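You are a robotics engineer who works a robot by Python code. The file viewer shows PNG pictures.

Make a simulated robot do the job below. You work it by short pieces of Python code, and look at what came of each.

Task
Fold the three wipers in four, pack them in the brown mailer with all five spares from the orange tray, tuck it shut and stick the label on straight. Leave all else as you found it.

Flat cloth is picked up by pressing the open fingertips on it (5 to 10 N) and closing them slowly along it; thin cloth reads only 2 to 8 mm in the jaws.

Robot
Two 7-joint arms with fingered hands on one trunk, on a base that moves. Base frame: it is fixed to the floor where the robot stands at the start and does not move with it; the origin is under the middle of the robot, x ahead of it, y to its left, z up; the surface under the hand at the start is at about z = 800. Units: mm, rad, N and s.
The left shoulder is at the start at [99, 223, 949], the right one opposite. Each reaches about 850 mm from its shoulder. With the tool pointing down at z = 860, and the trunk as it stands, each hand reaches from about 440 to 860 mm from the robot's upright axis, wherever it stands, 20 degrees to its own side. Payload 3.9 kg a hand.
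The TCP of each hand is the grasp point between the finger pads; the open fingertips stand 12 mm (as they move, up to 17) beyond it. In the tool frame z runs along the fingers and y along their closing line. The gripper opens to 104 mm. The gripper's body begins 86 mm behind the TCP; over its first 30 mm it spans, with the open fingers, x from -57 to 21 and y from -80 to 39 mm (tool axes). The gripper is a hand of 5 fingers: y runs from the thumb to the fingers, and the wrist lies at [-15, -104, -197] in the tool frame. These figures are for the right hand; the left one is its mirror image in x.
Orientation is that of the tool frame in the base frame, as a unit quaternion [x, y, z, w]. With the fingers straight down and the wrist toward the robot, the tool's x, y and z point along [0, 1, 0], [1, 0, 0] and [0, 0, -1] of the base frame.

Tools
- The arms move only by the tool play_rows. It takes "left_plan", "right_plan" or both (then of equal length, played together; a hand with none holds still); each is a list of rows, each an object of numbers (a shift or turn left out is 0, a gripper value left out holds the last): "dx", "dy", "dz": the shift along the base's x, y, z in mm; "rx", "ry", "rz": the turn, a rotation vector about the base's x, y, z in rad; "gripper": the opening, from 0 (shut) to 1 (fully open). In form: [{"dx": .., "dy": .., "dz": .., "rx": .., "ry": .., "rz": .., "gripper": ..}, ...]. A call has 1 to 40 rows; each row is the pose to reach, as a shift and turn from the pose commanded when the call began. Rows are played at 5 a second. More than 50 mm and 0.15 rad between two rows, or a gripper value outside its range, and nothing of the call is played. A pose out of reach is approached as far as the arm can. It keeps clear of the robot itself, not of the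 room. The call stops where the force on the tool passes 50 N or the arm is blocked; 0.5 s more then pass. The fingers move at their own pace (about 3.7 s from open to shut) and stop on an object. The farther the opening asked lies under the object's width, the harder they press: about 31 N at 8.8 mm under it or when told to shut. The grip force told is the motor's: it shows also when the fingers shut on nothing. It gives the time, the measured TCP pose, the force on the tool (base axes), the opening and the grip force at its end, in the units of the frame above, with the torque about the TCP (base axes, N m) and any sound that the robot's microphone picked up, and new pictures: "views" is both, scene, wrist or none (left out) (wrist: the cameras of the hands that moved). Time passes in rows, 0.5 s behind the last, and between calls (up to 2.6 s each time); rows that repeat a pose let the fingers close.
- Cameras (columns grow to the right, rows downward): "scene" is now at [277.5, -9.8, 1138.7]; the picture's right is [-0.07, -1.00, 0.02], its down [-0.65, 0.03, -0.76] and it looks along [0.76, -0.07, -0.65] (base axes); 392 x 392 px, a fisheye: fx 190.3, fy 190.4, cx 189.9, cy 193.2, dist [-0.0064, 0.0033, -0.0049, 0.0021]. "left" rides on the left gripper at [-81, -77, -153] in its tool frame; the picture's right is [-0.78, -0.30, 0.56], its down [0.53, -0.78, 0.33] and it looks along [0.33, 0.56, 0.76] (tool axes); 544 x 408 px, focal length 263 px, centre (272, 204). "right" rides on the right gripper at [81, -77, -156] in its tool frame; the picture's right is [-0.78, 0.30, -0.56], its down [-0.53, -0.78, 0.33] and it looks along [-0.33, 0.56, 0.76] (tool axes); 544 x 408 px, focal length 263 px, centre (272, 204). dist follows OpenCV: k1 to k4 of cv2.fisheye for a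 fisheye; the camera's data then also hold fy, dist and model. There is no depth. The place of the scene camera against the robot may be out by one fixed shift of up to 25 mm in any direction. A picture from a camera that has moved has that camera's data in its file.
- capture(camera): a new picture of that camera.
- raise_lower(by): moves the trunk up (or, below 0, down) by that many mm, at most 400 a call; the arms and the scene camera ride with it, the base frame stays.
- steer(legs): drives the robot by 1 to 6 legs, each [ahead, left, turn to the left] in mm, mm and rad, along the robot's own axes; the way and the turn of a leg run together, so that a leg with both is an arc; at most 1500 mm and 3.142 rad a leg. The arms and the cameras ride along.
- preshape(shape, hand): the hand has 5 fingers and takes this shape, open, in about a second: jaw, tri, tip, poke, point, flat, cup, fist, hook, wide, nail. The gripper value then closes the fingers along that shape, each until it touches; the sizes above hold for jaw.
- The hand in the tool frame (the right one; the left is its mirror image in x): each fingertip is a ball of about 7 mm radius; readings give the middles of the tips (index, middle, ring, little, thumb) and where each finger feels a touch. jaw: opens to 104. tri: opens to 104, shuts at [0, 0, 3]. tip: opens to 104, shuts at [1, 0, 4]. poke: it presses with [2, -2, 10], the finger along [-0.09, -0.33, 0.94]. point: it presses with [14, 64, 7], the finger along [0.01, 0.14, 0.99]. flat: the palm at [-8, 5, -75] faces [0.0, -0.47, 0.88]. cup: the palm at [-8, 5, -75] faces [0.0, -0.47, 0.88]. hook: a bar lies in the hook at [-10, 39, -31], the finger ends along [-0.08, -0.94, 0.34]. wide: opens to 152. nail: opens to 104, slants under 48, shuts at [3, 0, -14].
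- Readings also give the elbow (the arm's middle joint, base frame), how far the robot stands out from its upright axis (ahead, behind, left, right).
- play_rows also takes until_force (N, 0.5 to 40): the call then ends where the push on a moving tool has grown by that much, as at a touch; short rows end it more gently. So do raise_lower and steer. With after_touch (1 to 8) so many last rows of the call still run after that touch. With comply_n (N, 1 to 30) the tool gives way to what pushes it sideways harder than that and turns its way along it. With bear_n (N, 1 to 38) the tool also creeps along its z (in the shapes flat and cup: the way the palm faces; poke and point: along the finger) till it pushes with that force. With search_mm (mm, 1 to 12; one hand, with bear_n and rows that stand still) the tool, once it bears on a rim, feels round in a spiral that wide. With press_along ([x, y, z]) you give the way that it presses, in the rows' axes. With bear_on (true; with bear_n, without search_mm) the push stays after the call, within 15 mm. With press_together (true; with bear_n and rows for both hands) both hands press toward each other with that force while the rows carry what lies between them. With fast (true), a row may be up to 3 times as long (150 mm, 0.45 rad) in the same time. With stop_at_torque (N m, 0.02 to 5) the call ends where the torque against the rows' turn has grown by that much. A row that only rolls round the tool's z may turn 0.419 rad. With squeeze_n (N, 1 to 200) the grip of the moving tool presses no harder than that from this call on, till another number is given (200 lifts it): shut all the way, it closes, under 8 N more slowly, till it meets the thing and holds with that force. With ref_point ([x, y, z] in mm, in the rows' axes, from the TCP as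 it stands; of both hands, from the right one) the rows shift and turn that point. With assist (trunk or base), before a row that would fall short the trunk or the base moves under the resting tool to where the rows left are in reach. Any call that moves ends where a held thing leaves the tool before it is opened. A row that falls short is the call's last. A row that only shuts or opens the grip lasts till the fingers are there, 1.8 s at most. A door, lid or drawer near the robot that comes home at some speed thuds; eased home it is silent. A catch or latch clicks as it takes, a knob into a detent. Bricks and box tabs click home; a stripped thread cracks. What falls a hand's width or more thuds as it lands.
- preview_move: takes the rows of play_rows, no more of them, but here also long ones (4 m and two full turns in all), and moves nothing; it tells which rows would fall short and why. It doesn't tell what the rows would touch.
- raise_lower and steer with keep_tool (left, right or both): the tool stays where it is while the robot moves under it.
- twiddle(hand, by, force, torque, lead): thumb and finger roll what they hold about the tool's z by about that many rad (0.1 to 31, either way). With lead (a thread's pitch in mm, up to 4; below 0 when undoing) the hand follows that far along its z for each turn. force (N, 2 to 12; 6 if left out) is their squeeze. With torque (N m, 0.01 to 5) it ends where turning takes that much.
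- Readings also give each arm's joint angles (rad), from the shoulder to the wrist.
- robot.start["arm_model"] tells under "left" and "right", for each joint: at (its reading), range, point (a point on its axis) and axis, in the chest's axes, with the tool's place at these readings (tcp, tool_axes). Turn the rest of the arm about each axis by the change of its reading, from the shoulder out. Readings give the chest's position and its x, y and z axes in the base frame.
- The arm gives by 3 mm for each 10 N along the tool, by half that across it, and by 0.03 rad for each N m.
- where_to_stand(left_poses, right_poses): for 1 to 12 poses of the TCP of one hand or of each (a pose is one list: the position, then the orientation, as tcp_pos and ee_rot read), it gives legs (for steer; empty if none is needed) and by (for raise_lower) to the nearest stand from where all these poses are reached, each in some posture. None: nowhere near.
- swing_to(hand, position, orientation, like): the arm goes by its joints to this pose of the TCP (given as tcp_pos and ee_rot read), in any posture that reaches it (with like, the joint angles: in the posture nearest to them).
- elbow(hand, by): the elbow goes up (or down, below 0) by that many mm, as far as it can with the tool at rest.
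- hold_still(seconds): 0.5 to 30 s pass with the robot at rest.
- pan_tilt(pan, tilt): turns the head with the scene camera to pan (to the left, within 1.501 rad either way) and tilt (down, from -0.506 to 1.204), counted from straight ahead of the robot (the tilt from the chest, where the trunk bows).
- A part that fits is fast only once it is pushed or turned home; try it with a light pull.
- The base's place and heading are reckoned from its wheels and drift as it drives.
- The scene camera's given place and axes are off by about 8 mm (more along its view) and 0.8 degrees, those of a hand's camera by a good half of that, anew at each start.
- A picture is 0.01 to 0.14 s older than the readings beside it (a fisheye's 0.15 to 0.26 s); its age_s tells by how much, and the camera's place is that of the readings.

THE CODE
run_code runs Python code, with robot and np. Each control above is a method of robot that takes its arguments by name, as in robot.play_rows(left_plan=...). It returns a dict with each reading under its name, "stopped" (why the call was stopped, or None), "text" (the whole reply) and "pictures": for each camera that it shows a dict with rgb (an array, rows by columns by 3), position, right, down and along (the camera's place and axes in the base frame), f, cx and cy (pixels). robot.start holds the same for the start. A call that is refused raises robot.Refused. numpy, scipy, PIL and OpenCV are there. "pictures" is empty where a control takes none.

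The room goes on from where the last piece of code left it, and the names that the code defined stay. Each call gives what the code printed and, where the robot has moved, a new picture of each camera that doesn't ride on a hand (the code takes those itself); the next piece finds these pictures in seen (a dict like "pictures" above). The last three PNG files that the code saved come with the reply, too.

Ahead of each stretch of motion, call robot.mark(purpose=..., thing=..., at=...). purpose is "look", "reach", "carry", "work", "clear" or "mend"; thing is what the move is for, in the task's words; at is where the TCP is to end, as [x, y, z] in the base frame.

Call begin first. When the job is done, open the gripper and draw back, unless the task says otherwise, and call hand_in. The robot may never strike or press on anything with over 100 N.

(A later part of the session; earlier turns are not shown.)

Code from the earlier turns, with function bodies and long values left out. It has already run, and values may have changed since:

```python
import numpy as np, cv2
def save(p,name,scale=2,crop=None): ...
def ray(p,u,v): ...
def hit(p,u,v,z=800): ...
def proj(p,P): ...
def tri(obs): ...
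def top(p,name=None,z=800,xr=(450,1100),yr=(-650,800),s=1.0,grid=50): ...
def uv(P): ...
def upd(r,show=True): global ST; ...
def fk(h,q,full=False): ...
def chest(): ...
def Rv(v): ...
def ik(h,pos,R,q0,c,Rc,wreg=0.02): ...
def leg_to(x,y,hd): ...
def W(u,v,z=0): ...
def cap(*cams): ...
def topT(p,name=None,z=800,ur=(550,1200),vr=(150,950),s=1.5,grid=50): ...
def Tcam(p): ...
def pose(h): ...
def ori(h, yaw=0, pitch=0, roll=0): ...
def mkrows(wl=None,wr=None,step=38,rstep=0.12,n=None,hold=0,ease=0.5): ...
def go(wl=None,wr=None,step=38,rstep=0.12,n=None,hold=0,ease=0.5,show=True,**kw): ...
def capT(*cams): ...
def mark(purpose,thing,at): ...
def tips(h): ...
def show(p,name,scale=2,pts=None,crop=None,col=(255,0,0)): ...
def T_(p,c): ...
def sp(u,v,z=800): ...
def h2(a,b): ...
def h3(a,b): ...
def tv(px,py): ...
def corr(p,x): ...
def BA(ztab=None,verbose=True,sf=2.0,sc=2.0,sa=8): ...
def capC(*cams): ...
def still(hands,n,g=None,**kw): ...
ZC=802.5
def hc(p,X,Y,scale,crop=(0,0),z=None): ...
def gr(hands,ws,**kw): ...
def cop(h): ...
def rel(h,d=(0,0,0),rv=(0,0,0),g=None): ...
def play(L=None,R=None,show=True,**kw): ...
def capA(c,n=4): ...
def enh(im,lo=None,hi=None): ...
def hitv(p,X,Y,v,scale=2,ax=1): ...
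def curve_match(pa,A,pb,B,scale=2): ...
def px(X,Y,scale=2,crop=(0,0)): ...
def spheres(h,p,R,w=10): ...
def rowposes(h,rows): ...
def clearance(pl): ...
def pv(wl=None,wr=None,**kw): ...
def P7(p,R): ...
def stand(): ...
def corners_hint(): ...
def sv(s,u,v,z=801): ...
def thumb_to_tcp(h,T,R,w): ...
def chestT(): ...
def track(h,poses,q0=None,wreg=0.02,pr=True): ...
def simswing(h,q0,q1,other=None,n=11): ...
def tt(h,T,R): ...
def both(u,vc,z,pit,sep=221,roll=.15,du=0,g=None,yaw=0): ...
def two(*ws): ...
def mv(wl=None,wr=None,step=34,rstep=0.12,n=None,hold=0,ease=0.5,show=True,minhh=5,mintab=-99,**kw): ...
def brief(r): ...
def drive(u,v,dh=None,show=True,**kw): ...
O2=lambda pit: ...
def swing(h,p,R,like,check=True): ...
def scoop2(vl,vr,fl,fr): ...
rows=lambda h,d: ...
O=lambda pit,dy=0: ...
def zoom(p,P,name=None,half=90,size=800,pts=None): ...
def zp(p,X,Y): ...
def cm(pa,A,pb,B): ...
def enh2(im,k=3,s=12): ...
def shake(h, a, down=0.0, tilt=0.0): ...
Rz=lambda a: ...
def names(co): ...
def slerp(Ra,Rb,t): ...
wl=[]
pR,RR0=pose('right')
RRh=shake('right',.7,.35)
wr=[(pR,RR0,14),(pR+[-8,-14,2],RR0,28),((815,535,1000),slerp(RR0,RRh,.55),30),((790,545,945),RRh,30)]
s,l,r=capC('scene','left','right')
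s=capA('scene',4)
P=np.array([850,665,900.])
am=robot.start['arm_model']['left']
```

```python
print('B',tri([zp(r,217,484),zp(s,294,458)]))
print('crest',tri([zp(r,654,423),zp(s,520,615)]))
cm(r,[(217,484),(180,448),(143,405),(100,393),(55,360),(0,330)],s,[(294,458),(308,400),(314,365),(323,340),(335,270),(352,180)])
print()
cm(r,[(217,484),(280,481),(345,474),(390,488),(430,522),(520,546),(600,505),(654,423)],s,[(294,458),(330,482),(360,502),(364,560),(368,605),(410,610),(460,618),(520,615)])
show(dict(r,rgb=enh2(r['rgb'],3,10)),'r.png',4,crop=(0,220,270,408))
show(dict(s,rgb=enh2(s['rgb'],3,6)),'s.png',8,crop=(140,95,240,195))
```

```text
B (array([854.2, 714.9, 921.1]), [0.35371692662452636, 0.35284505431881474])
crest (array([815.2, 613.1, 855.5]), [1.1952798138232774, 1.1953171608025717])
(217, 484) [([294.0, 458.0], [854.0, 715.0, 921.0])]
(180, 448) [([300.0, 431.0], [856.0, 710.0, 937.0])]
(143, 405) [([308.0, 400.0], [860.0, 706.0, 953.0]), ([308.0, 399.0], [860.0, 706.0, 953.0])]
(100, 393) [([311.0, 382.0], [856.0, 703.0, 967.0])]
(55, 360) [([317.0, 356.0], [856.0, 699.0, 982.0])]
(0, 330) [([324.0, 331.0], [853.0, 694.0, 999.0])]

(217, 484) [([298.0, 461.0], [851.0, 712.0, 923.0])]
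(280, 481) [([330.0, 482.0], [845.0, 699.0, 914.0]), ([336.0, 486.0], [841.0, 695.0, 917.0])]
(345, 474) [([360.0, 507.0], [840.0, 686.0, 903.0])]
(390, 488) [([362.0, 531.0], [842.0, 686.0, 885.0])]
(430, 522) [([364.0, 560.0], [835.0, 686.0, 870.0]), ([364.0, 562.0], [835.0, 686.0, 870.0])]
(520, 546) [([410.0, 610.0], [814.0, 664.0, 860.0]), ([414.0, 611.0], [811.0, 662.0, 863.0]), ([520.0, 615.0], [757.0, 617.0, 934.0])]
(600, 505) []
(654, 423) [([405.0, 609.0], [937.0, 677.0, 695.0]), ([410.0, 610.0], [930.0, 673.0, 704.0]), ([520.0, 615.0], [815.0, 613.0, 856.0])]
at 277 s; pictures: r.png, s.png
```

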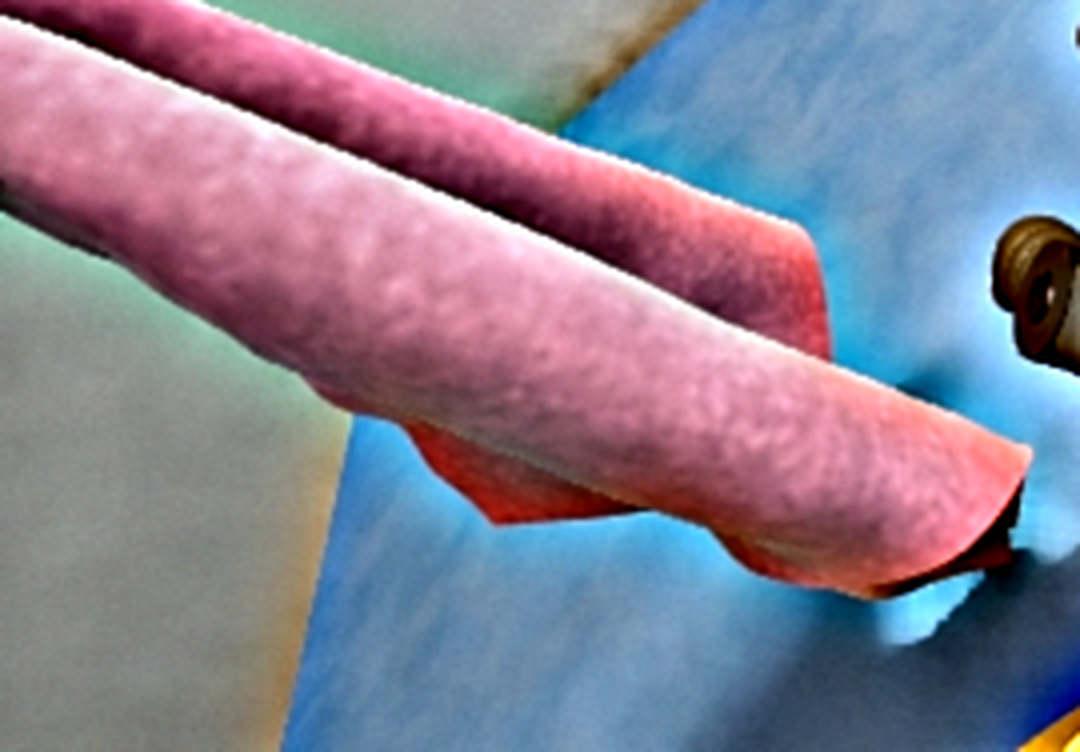

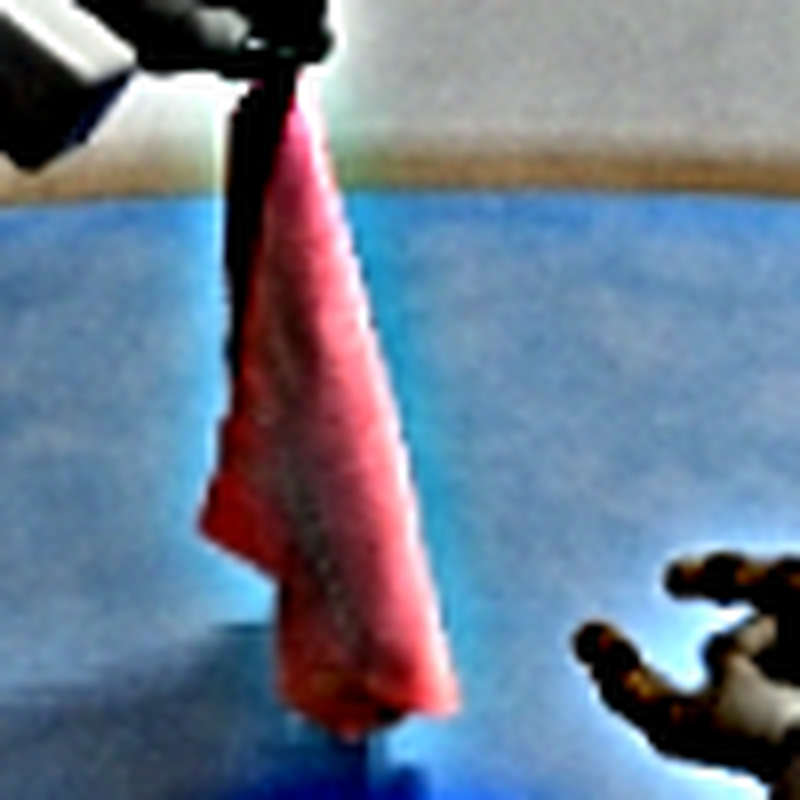

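```python
pL,RL0=pose('left'); pR,RR0=pose('right')
def tryL(pe,yw,pt,ro):
    Re=ori('left',yw,pt,ro)
    ws=[(pL+(np.array(pe)-pL)*t,ori('left',.5+(yw-.5)*t,.6+(pt-.6)*min(1,1.6*t),.1+(ro-.1)*t),0) for t in (.25,.5,.75,1)]
    ps=[(pL+(np.array(pe)-pL)*t,ori('left',.5+(yw-.5)*t,.6+(pt-.6)*min(1,1.6*t),.1+(ro-.1)*t)) for t in np.linspace(.1,1,10)]
    return ws,ps
ws,ps=tryL((850,640,1125),-1.25,-.2,.3)
o=track('left',ps)
```

```text
0 [1.61, 0.66, -1.3, 2.07, 0.76, -1.19, 1.19] e=0,0.00 elbow [ 632. 1050. 1182.]
1 [1.8, 0.57, -1.45, 1.99, 0.89, -1.31, 1.38] e=0,0.00 elbow [ 641. 1026. 1233.]
2 [1.94, 0.48, -1.57, 1.89, 1.06, -1.38, 1.54] e=0,0.00 elbow [ 643. 1000. 1273.]
3 [2.03, 0.4, -1.64, 1.78, 1.23, -1.43, 1.66] e=0,0.00 elbow [ 643.  976. 1299.]
4 [2.07, 0.34, -1.69, 1.67, 1.38, -1.47, 1.77] e=0,0.00 elbow [ 643.  957. 1314.]
5 [2.09, 0.3, -1.72, 1.57, 1.52, -1.5, 1.89] e=0,0.00 elbow [ 644.  944. 1321.]
6 [2.12, 0.26, -1.76, 1.54, 1.57, -1.54, 2.06] e=0,0.00 elbow [ 642.  931. 1330.]
7 [2.15, 0.21, -1.8, 1.52, 1.61, -1.57, 2.25] e=0,0.00 elbow [ 640.  914. 1339.]
8 [2.18, 0.15, -1.85, 1.48, 1.66, -1.6, 2.43] e=0,0.00 elbow [ 638.  896. 1348.]
9 [2.21, 0.09, -1.89, 1.43, 1.72, -1.64, 2.59] e=0,0.00 elbow [ 635.  875. 1354.]
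at 277 s; pictures: none, as the robot has not moved
```

```python
pe=np.array([875,625,1130.])
ws,ps=tryL(pe,-1.25,-.1,.3)
Be=pe+Rz(1.75)@(np.array([854.2,714.9,921.1])-pL); print(Be)
RRh=shake('right',.3,.35)
pr_=Be+[0,0,12]-RRh[:,2]*75
wr=[(pR+(pr_-pR)*t,slerp(RR0,RRh,t),30) for t in (.25,.5,.75,1)]
pv(ws,wr); print(pr_)
o=track('right',[(w[0],w[1]) for w in wr]+[(Be+[12,0,12],RRh)])
```

```text
[832.6 617.7 918.4]
18 rows: every row is in reach || hand-hand (153, 2, 0, 0)  table (np.float64(102.3), 0, 'right', 15)
[765.3 596.9 956.1]
0 [-0.04, 0.15, -0.57, 2.3, -0.69, -1.1, 2.01] e=0,0.00 elbow [356. 381. 849.]
1 [-0.01, 0.09, -0.68, 2.27, -0.87, -1.22, 2.1] e=0,0.00 elbow [363. 402. 847.]
2 [0.02, 0.02, -0.77, 2.22, -1.03, -1.34, 2.16] e=0,0.00 elbow [371. 426. 847.]
3 [0.04, -0.06, -0.84, 2.15, -1.17, -1.44, 2.22] e=0,0.00 elbow [377. 452. 849.]
4 [0.25, -0.07, -0.79, 1.86, -1.04, -1.41, 2.36] e=0,0.00 elbow [447. 455. 860.]
at 277 s; pictures: scene
```

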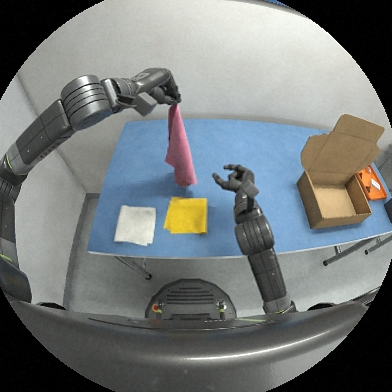

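```python
mark('reach','pink wiper second corner',pr_)
r_=mv(ws,wr,rstep=.11)
s,l,r=capC('scene','left','right')
zoom(r,Be+[0,0,20],'zr.png',half=110,pts=[Be]); zoom(s,Be+[0,0,50],'zs.png',half=170,pts=[Be]); show(l,'l.png',2,pts=[Be])
```

```text
20 rows hand-hand (153, 3, 0, 0)  table (np.float64(102.3), 0, 'right', 15)
t=281.6 stopped=None
 L uvz[ 875.6  624.  1130. ] z^[0.25, -0.18, -0.95] y^[0.31, 0.94, -0.1] F[ 0.2  0.5 -0.2] w=0.0 g=30.9 q=[2.1, -0.0, -1.7, 1.3, 1.5, -1.8, 2.5]
 R uvz[765.4 596.2 955.9] z^[0.9, 0.28, -0.34] y^[0.3, -0.95, -0.0] F[-0.9  1.4 -1.3] w=32.0 g=0.1 q=[0.1, 0.0, -0.9, 2.2, -1.1, -1.6, 2.3]
at 282 s; pictures: scene, zr.png, zs.png, l.png
```

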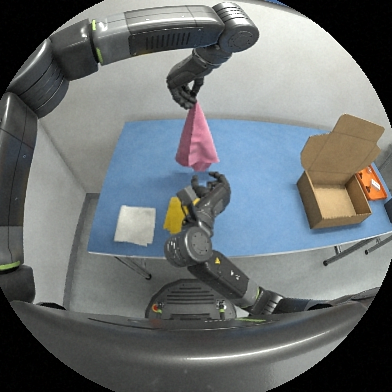

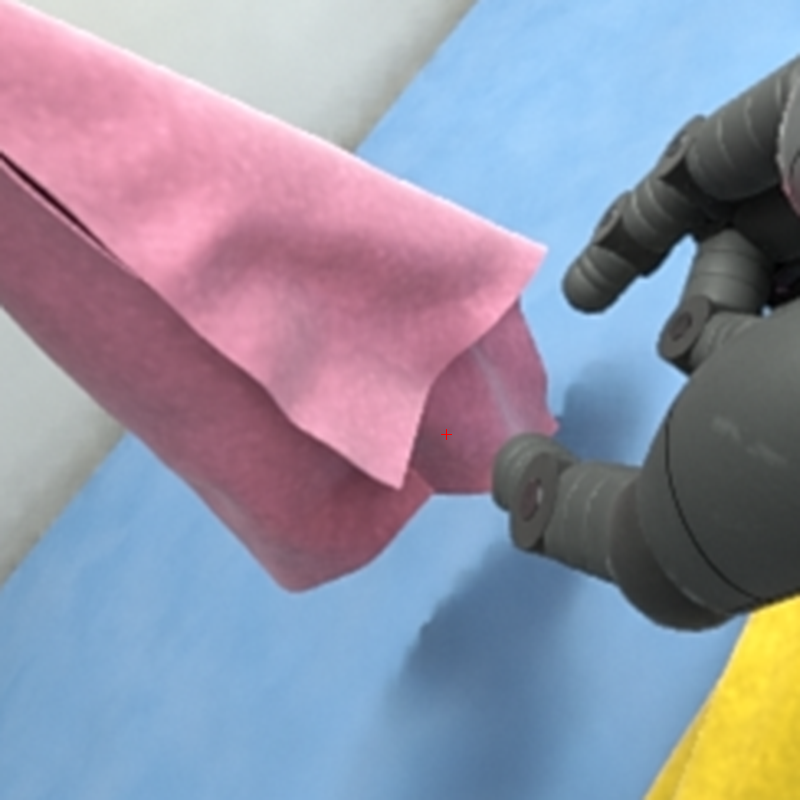

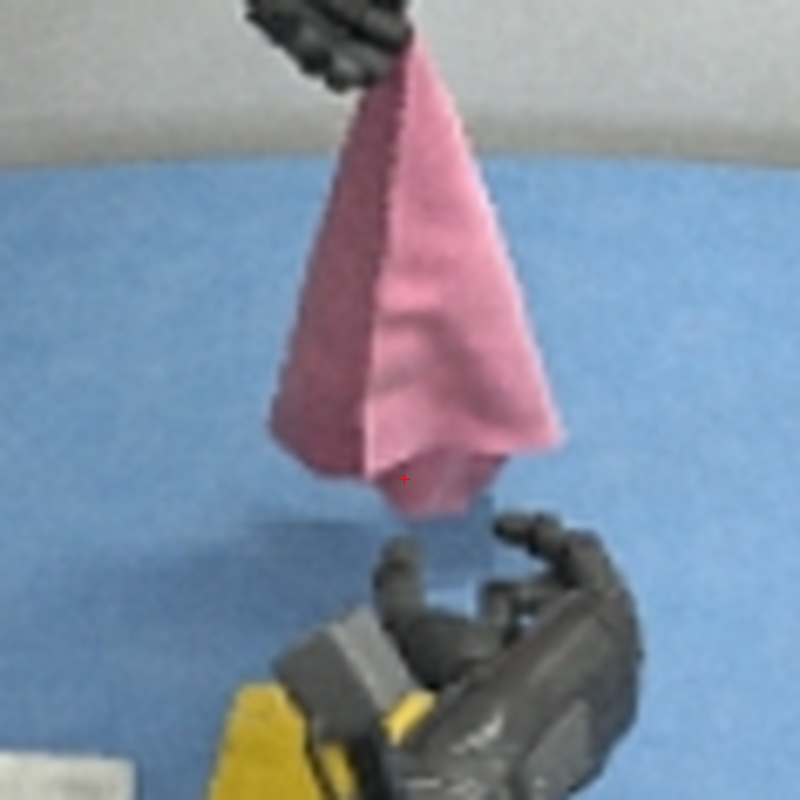

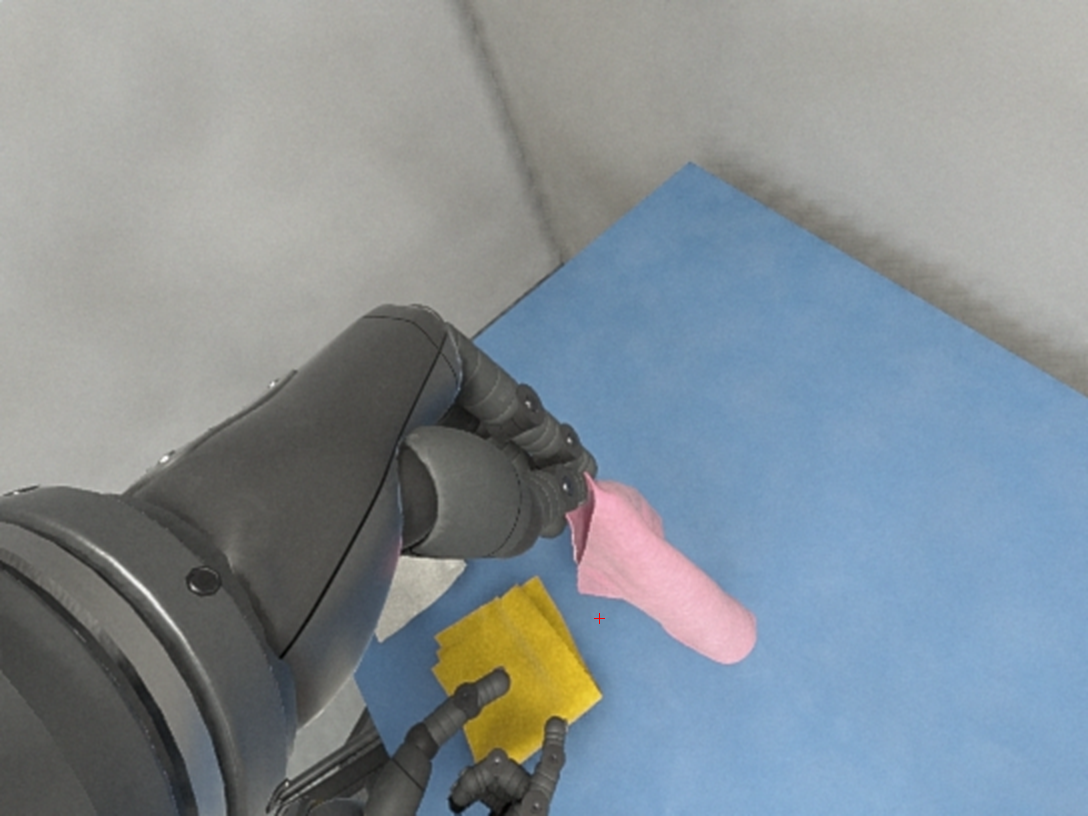

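```python
print('B',tri([zp(r,400,489),zp(s,368,474),(l,581/2,594/2)]))
zoom(l,Be+[20,15,20],'zl.png',half=90)
cm(r,[(400,489),(412,450),(430,385),(470,348),(520,295),(547,247)],s,[(368,474),(405,457),(437,444),(480,450),(520,452),(565,440)])
print()
cm(r,[(400,489),(350,465),(295,425),(262,385),(200,335),(140,280),(60,205)],s,[(368,474),(364,420),(366,380),(376,320),(388,240),(398,140)])
print()
cm(r,[(290,590),(330,582),(370,558),(405,520),(430,493),(415,470)],s,[(270,425),(280,448),(312,473),(350,477),(375,478)])
print('crestD',tri([zp(r,290,590),zp(s,272,432)]))
```

```text
B (array([833.1, 636.2, 921.7]), [0.7819680732099866, 1.9163275583536978, 1.2553342138291503])
(400, 489) []
(412, 450) [([385.0, 466.0], [843.0, 626.0, 917.0])]
(430, 385) [([425.0, 449.0], [853.0, 607.0, 917.0])]
(470, 348) [([464.0, 448.0], [872.0, 587.0, 897.0])]
(520, 295) [([520.0, 452.0], [881.0, 558.0, 885.0]), ([520.0, 452.0], [881.0, 558.0, 885.0])]
(547, 247) []

(400, 489) []
(350, 465) []
(295, 425) [([368.0, 474.0], [755.0, 635.0, 1010.0]), ([364.0, 420.0], [824.0, 637.0, 967.0])]
(262, 385) [([368.0, 474.0], [740.0, 634.0, 1027.0]), ([366.0, 380.0], [848.0, 635.0, 967.0]), ([367.0, 375.0], [855.0, 634.0, 963.0])]
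(200, 335) [([368.0, 474.0], [723.0, 634.0, 1045.0]), ([366.0, 380.0], [805.0, 634.0, 1009.0]), ([371.0, 350.0], [838.0, 633.0, 994.0])]
(140, 280) [([376.0, 320.0], [832.0, 630.0, 1015.0]), ([377.0, 313.0], [839.0, 630.0, 1013.0])]
(60, 205) [([386.0, 253.0], [853.0, 626.0, 1033.0]), ([388.0, 240.0], [866.0, 626.0, 1030.0])]

(290, 590) [([280.0, 448.0], [857.0, 676.0, 915.0]), ([280.0, 448.0], [857.0, 676.0, 915.0])]
(330, 582) [([289.0, 455.0], [880.0, 673.0, 885.0])]
(370, 558) [([317.0, 474.0], [861.0, 659.0, 892.0])]
(405, 520) [([347.0, 477.0], [866.0, 645.0, 884.0]), ([350.0, 477.0], [863.0, 644.0, 887.0])]
(430, 493) [([370.0, 478.0], [873.0, 633.0, 875.0])]
(415, 470) [([375.0, 478.0], [833.0, 631.0, 920.0])]
crestD (array([895. , 683.1, 885.7]), [0.7511060970119288, 0.7489390911249678])
at 282 s; pictures: zl.png
```

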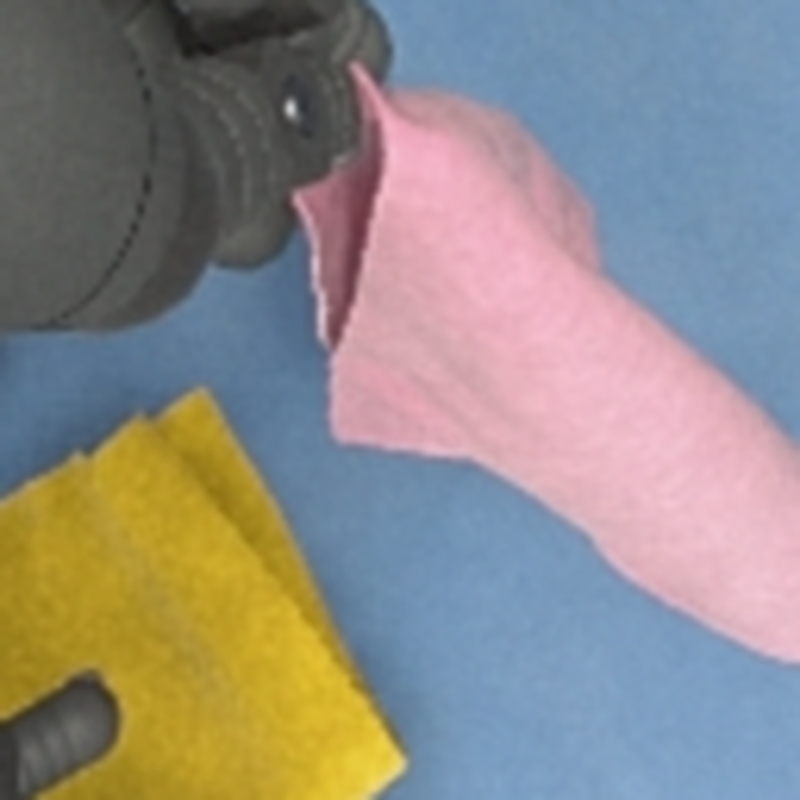

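```python
pL,RL0=pose('left'); pR,RR0=pose('right')
RRh=shake('right',.05,.35)
wl=[(pL,Rz(.2)@RL0,0),(pL,Rz(.25)@RL0,0),(pL,Rz(.25)@RL0,0)]
wr=[((800,618,946),slerp(RR0,RRh,.8),30),((825,621,941),RRh,30),((843,616,938),RRh,30)]
mark('reach','pink wiper second corner',wr[-1][0])
r_=mv(wl,wr,step=14)
s,l,r=capC('scene','left','right')
P=np.array([843,616,938.])
zoom(r,P,'zr.png',half=70); zoom(s,P,'zs.png',half=90); zoom(l,P,'zl.png',half=70)
```

```text
7 rows hand-hand (109, 6, 15, 0)  table (np.float64(95.0), 6, 'right', 15)
t=284.7 stopped=None
 L uvz[ 876.   624.3 1129.5] z^[0.29, -0.12, -0.95] y^[0.08, 0.99, -0.1] F[ 0.1  0.2 -0.2] w=0.0 g=31.1 q=[2.0, -0.1, -1.7, 1.1, 1.5, -1.9, 2.7]
 R uvz[843.  616.6 937.9] z^[0.94, 0.05, -0.34] y^[0.05, -1.0, 0.0] F[-1.7  1.3 -1.7] w=32.0 g=0.1 q=[0.5, -0.0, -1.0, 1.7, -1.0, -1.9, 2.6]
at 285 s; pictures: scene, zr.png, zs.png, zl.png
```

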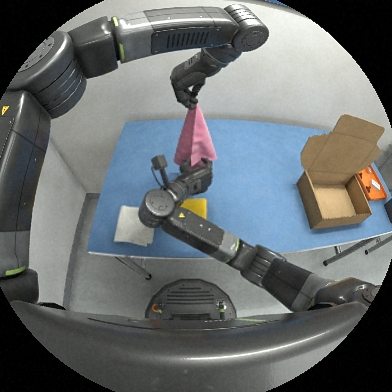

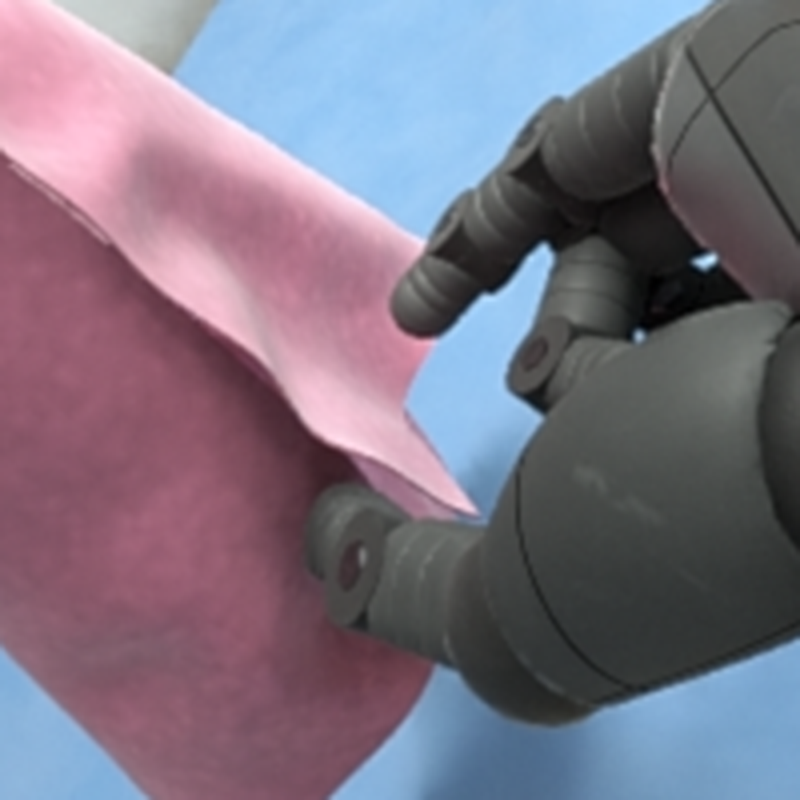

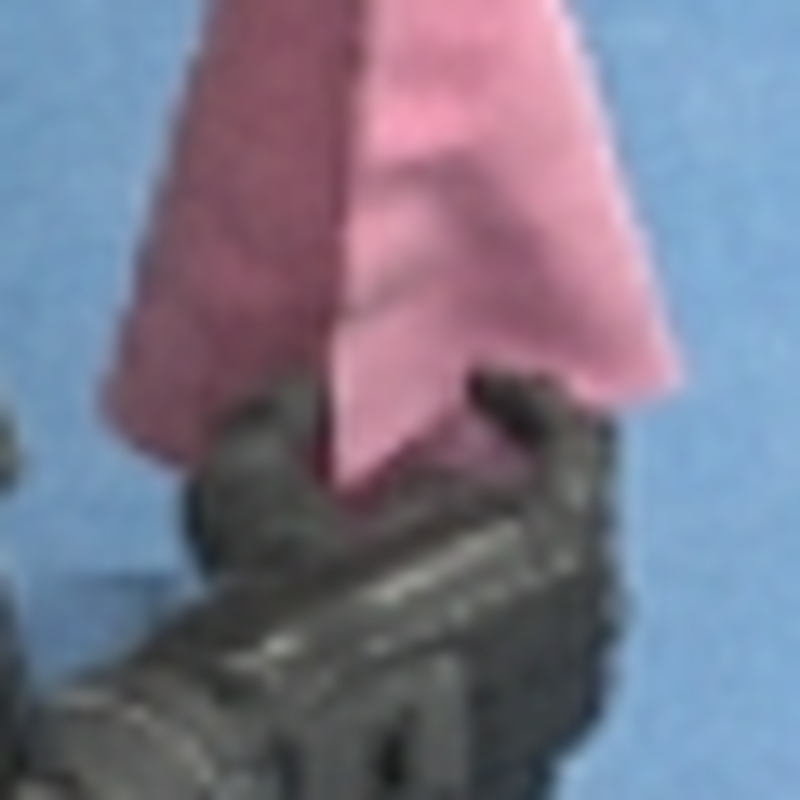

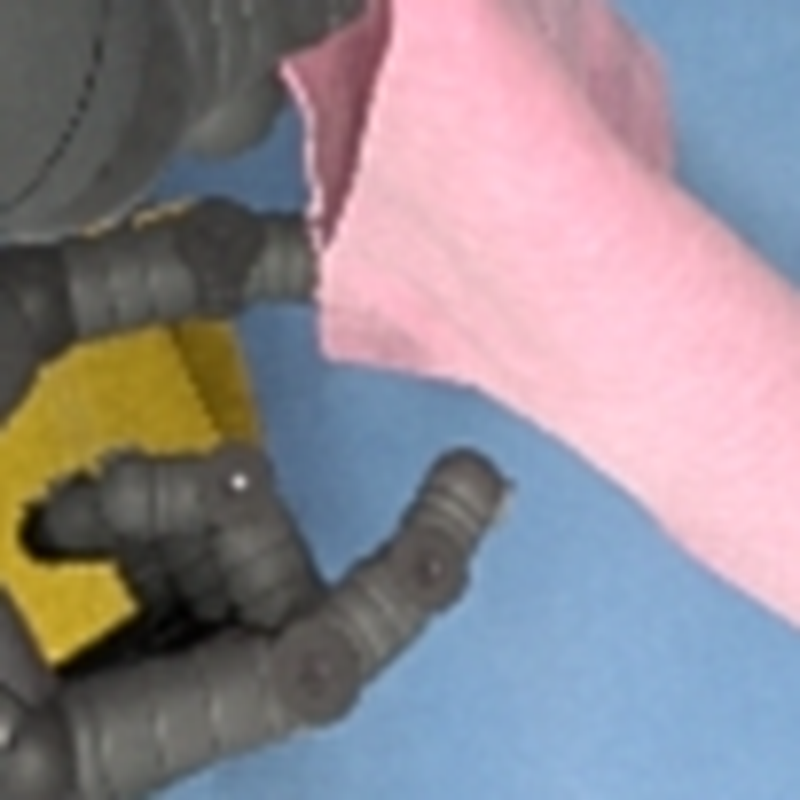

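```python
B2=tri([zp(r,478,514),zp(s,340,492),zp(l,325,357)]); print(B2)
p_,R_=pose('right'); print(R_.T@(B2[0]-p_)); print(tips('right')[[0,4]])
cm(r,[(478,514),(440,460),(405,405),(420,365)],l,[(325,357),(400,368),(475,385),(540,430),(620,490)])
cm(r,[(478,514),(420,485),(380,458),(330,445),(300,415),(265,360)],s,[(340,492),(335,420),(333,345),(340,270),(350,180)])
```

```text
(array([829.6, 630.8, 923.7]), [1.7777950586772322, 1.19448052320896, 1.8376572725478617])
[-17.7 -14.8  -7. ]
[[847.6 594.2 936.4]
 [844.3 639.8 937.4]]
(478, 514) [([475.0, 385.0], [850.0, 619.0, 897.0]), ([491.0, 396.0], [853.0, 617.0, 893.0])]
(440, 460) [([508.0, 408.0], [856.0, 612.0, 907.0])]
(405, 405) [([532.0, 424.0], [860.0, 606.0, 918.0]), ([540.0, 430.0], [861.0, 605.0, 917.0])]
(420, 365) [([613.0, 485.0], [868.0, 592.0, 910.0])]
(478, 514) [([339.0, 483.0], [826.0, 631.0, 930.0])]
(420, 485) [([336.0, 435.0], [830.0, 632.0, 941.0])]
(380, 458) [([334.0, 401.0], [832.0, 632.0, 950.0])]
(330, 445) [([334.0, 364.0], [840.0, 632.0, 953.0])]
(300, 415) [([333.0, 345.0], [837.0, 632.0, 963.0]), ([334.0, 339.0], [838.0, 632.0, 963.0])]
(265, 360) [([337.0, 304.0], [834.0, 632.0, 978.0])]
at 285 s; pictures: none, as the robot has not moved
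```

```python
mark('reach','pink wiper second corner',(843,620,936))
r_=play(None,[rel('right',(0,2,-1),g=22)]+[rel('right',(0,4,-2),g=0)]*5)
s,l,r=capC('scene','left','right')
zoom(r,P,'zr.png',half=70); zoom(s,P,'zs.png',half=90); zoom(l,P,'zl.png',half=70)
```

```text
t=286.3 stopped=None
 L uvz[ 876.   624.3 1129.5] z^[0.29, -0.12, -0.95] y^[0.08, 0.99, -0.1] F[ 0.1  0.4 -0.3] w=0.0 g=30.9 q=[2.0, -0.1, -1.7, 1.1, 1.5, -1.9, 2.7]
 R uvz[842.7 621.3 936.3] z^[0.94, 0.05, -0.34] y^[0.05, -1.0, -0.0] F[-1.7  1.3 -1.6] w=0.0 g=4.3 q=[0.6, -0.0, -1.1, 1.7, -0.9, -1.9, 2.6]
  > left_mean force: [0.1, 0.32, -0.36]
  > right_mean force: [-1.48, 1.68, -1.77]
at 287 s; pictures: scene, zr.png, zs.png, zl.png
```

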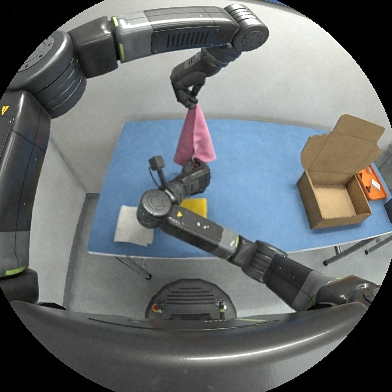

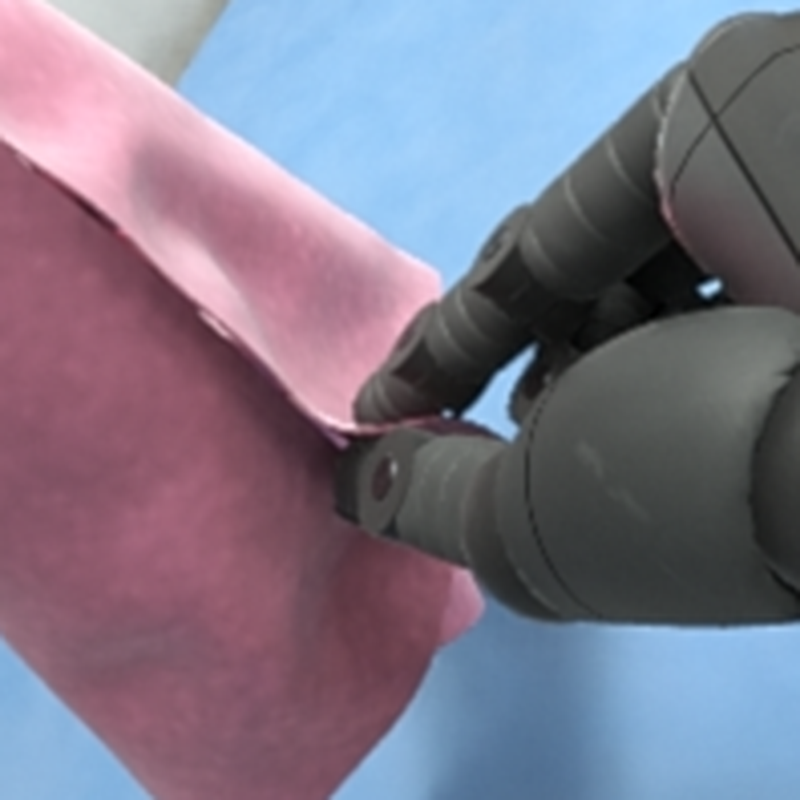

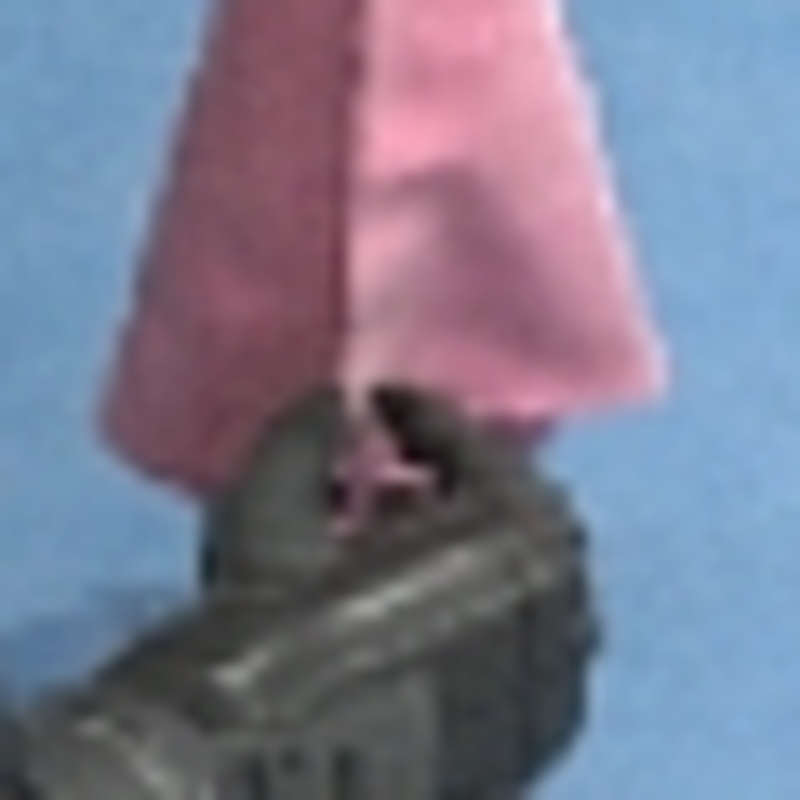

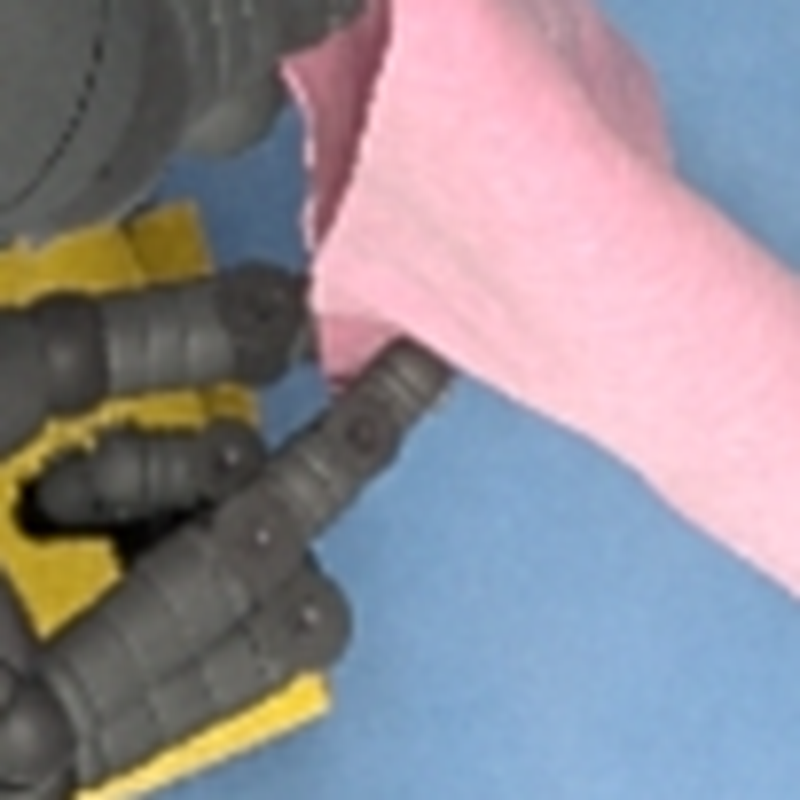

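```python
s=capA('scene',4)
show(s,'s.png',6,crop=(80,230,230,330))
print(hit(s,150.5,277,0), hit(s,150.5,277,15))
pL,RL0=pose('left'); pR,RR0=pose('right')
cen=np.array([(859,623,1033),(850,635,1045),(830,655,1062),(800,685,1078),(775,708,1085)],float)
angs=np.radians([88,66,42,18,0]); ts=[0,.25,.5,.78,1]; seps=[196,198,202,208,212]
RLe=ori('left',0,.1,.15); RRe=ori('right',.1,.1,.15)
wl=[];wr=[]
for a_,t_,c_,sp_ in list(zip(angs,ts,cen,seps))[1:]:
    d_=np.array([30*(1-t_)/196,np.cos(a_),np.sin(a_)]); d_=d_/np.linalg.norm(d_)*sp_/2
    wl.append((c_+d_,ori('left',-1.5*(1-t_),-.1+.2*t_,.3-.15*t_),0))
    wr.append((c_-d_,ori('right',.1+.45*np.sin(np.pi*t_),.1,.15) if t_==1 else slerp(RR0,ori('right',.55,.25,.2),min(1,t_*1.3)),0))
print([w[0].round() for w in wl],[w[0].round() for w in wr])
pv(wl,wr)
```

```text
[632.4 919.9   0. ] [630.3 916.7  15. ]
[array([ 861.,  675., 1135.]), array([ 838.,  730., 1129.]), array([ 804.,  784., 1110.]), array([ 775.,  814., 1085.])] [array([839., 595., 955.]), array([822., 580., 995.]), array([ 796.,  586., 1046.]), array([ 775.,  602., 1085.])]
29 rows: every row is in reach || hand-hand (49, 28, 0, 0)  table (np.float64(94.4), 0, 'right', 15)
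at 289 s; pictures: scene, s.png
```

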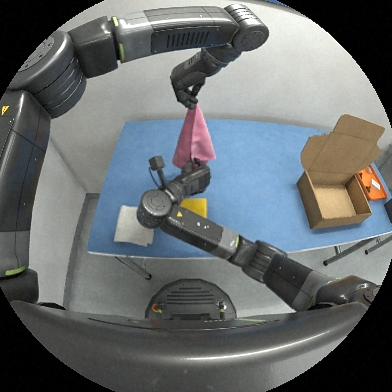

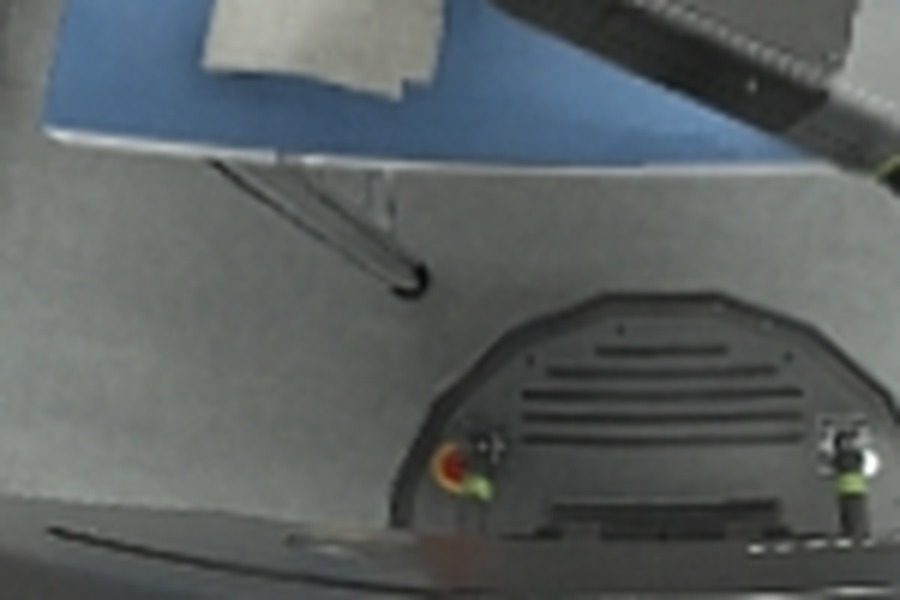

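```python
mark('work','pink wiper',wr[-1][0])
r_=mv(wl,wr,rstep=.125)
s,l,r=capC('scene','left','right')
show(s,'s.png',4,crop=(90,40,290,240));show(r,'r.png',2); show(l,'l.png',2)
```

```text
29 rows hand-hand (49, 28, 0, 0)  table (np.float64(94.4), 0, 'right', 15)
t=295.8 stopped=None
 L uvz[ 774.9  814.5 1084.7] z^[0.1, -0.16, -0.98] y^[1.0, 0.01, 0.1] F[-0.2 -1.3  0. ] w=0.0 g=30.8 q=[2.1, 1.0, -1.8, 2.3, 1.2, -1.2, 1.4]
 R uvz[ 774.8  602.1 1085.3] z^[0.09, 0.15, -0.98] y^[0.99, 0.1, 0.11] F[ 0.6  1.3 -0.4] w=0.0 g=31.5 q=[1.6, 0.6, -1.2, 2.2, 1.0, -1.6, 1.4]
at 296 s; pictures: scene, s.png, r.png, l.png
```

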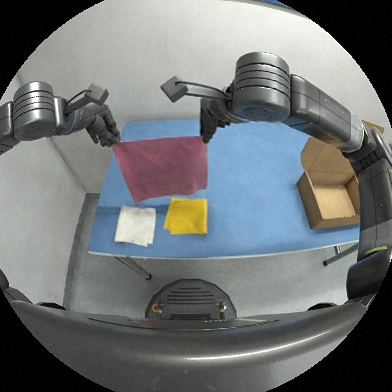

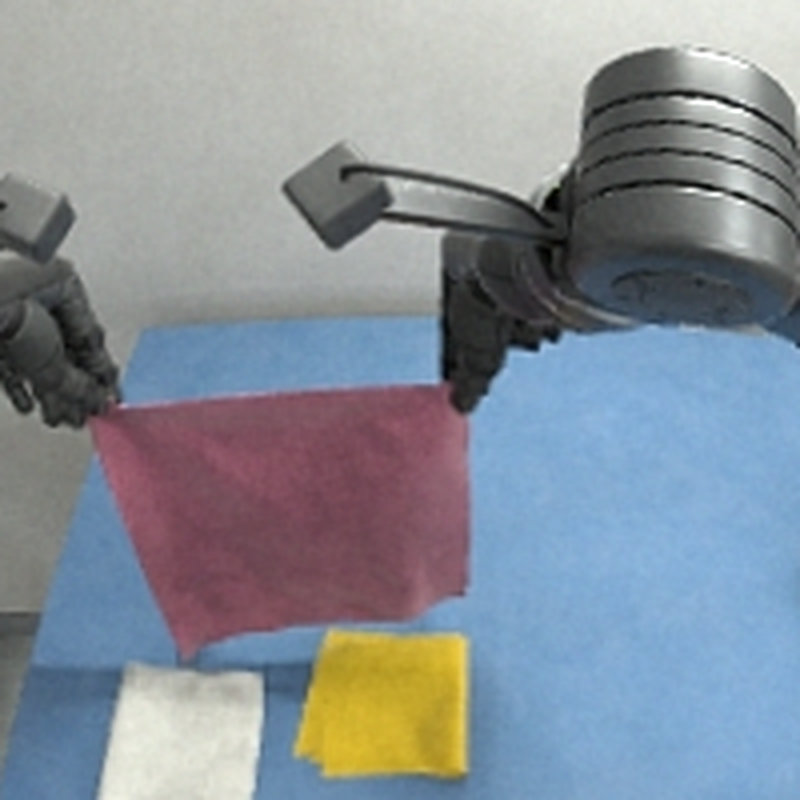

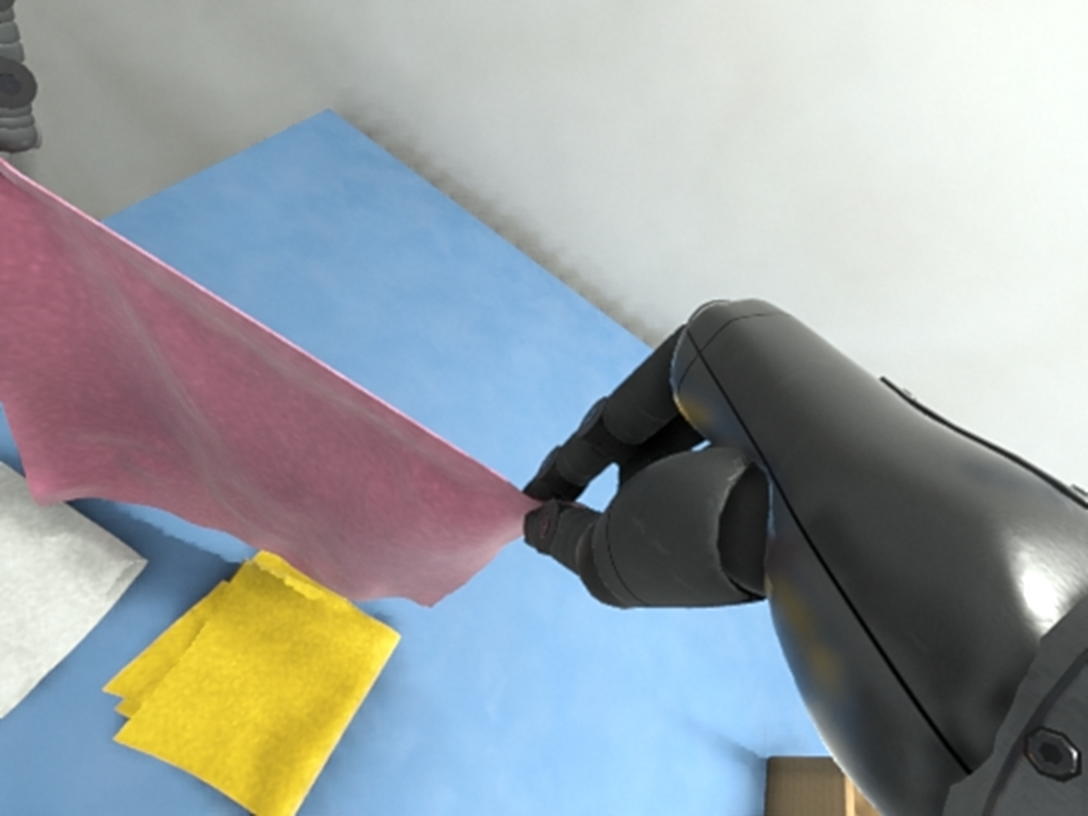

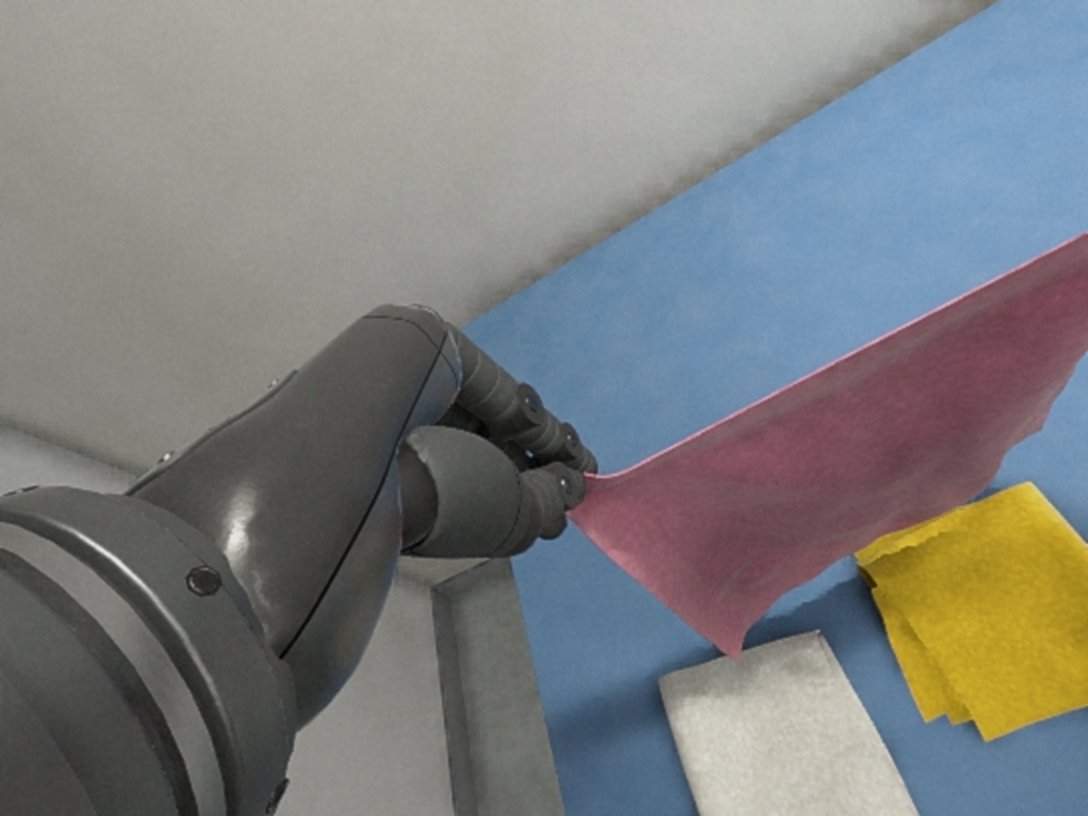

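```python
print('D',tri([(l,736/2,660/2),(r,42/2,503/2),(s,90+187/4,40+658/4)]))
print('C',tri([(l,1041/2,430/2),(r,430/2,606/2),(s,90+466/4,40+593/4)]))
print('Aleft',hitv(l,567,512,775,2,0),hitv(s,90*4+90,40*4+422,775,4,0),'Bright',hitv(s,90*4+470,40*4+420,775,4,0))
mark('carry','pink wiper',(762,776,1085))
r_=drive(330,812)
s,l,r=capC('scene','left','right'); s=capA('scene',4)
top(s,'t.png',ZC,(560,1010),(540,1060),1.8,50); show(s,'s.png',2)
```

```text
D (array([740.2, 808.2, 847.6]), [1.446226470941634, 1.4666205674586534, 2.687927359649351])
C (array([792.1, 580.2, 865.3]), [3.2265521921554225, 2.1012308176164445, 4.2132386410306575])
Aleft [ 775.   821.1 1072.4] [ 775.   822.2 1071.6] Bright [ 775.   594.9 1061.6]
t=298.5 stopped=None
 L uvz[ 762.3  987.8 1084.9] z^[0.1, -0.16, -0.98] y^[1.0, -0.0, 0.1] F[ 0.  -1.5  0.2] w=0.0 g=31.2 q=[2.1, 1.0, -1.8, 2.3, 1.2, -1.2, 1.4]
 R uvz[ 762.7  775.7 1084.9] z^[0.09, 0.15, -0.98] y^[0.99, 0.1, 0.1] F[ 0.7  1.2 -0.7] w=0.0 g=30.9 q=[1.6, 0.6, -1.2, 2.2, 1.0, -1.6, 1.4]
stand (array([334.3, 811.8,   0. ]), -0.0010000000000000009)
at 299 s; pictures: scene, t.png, s.png
```

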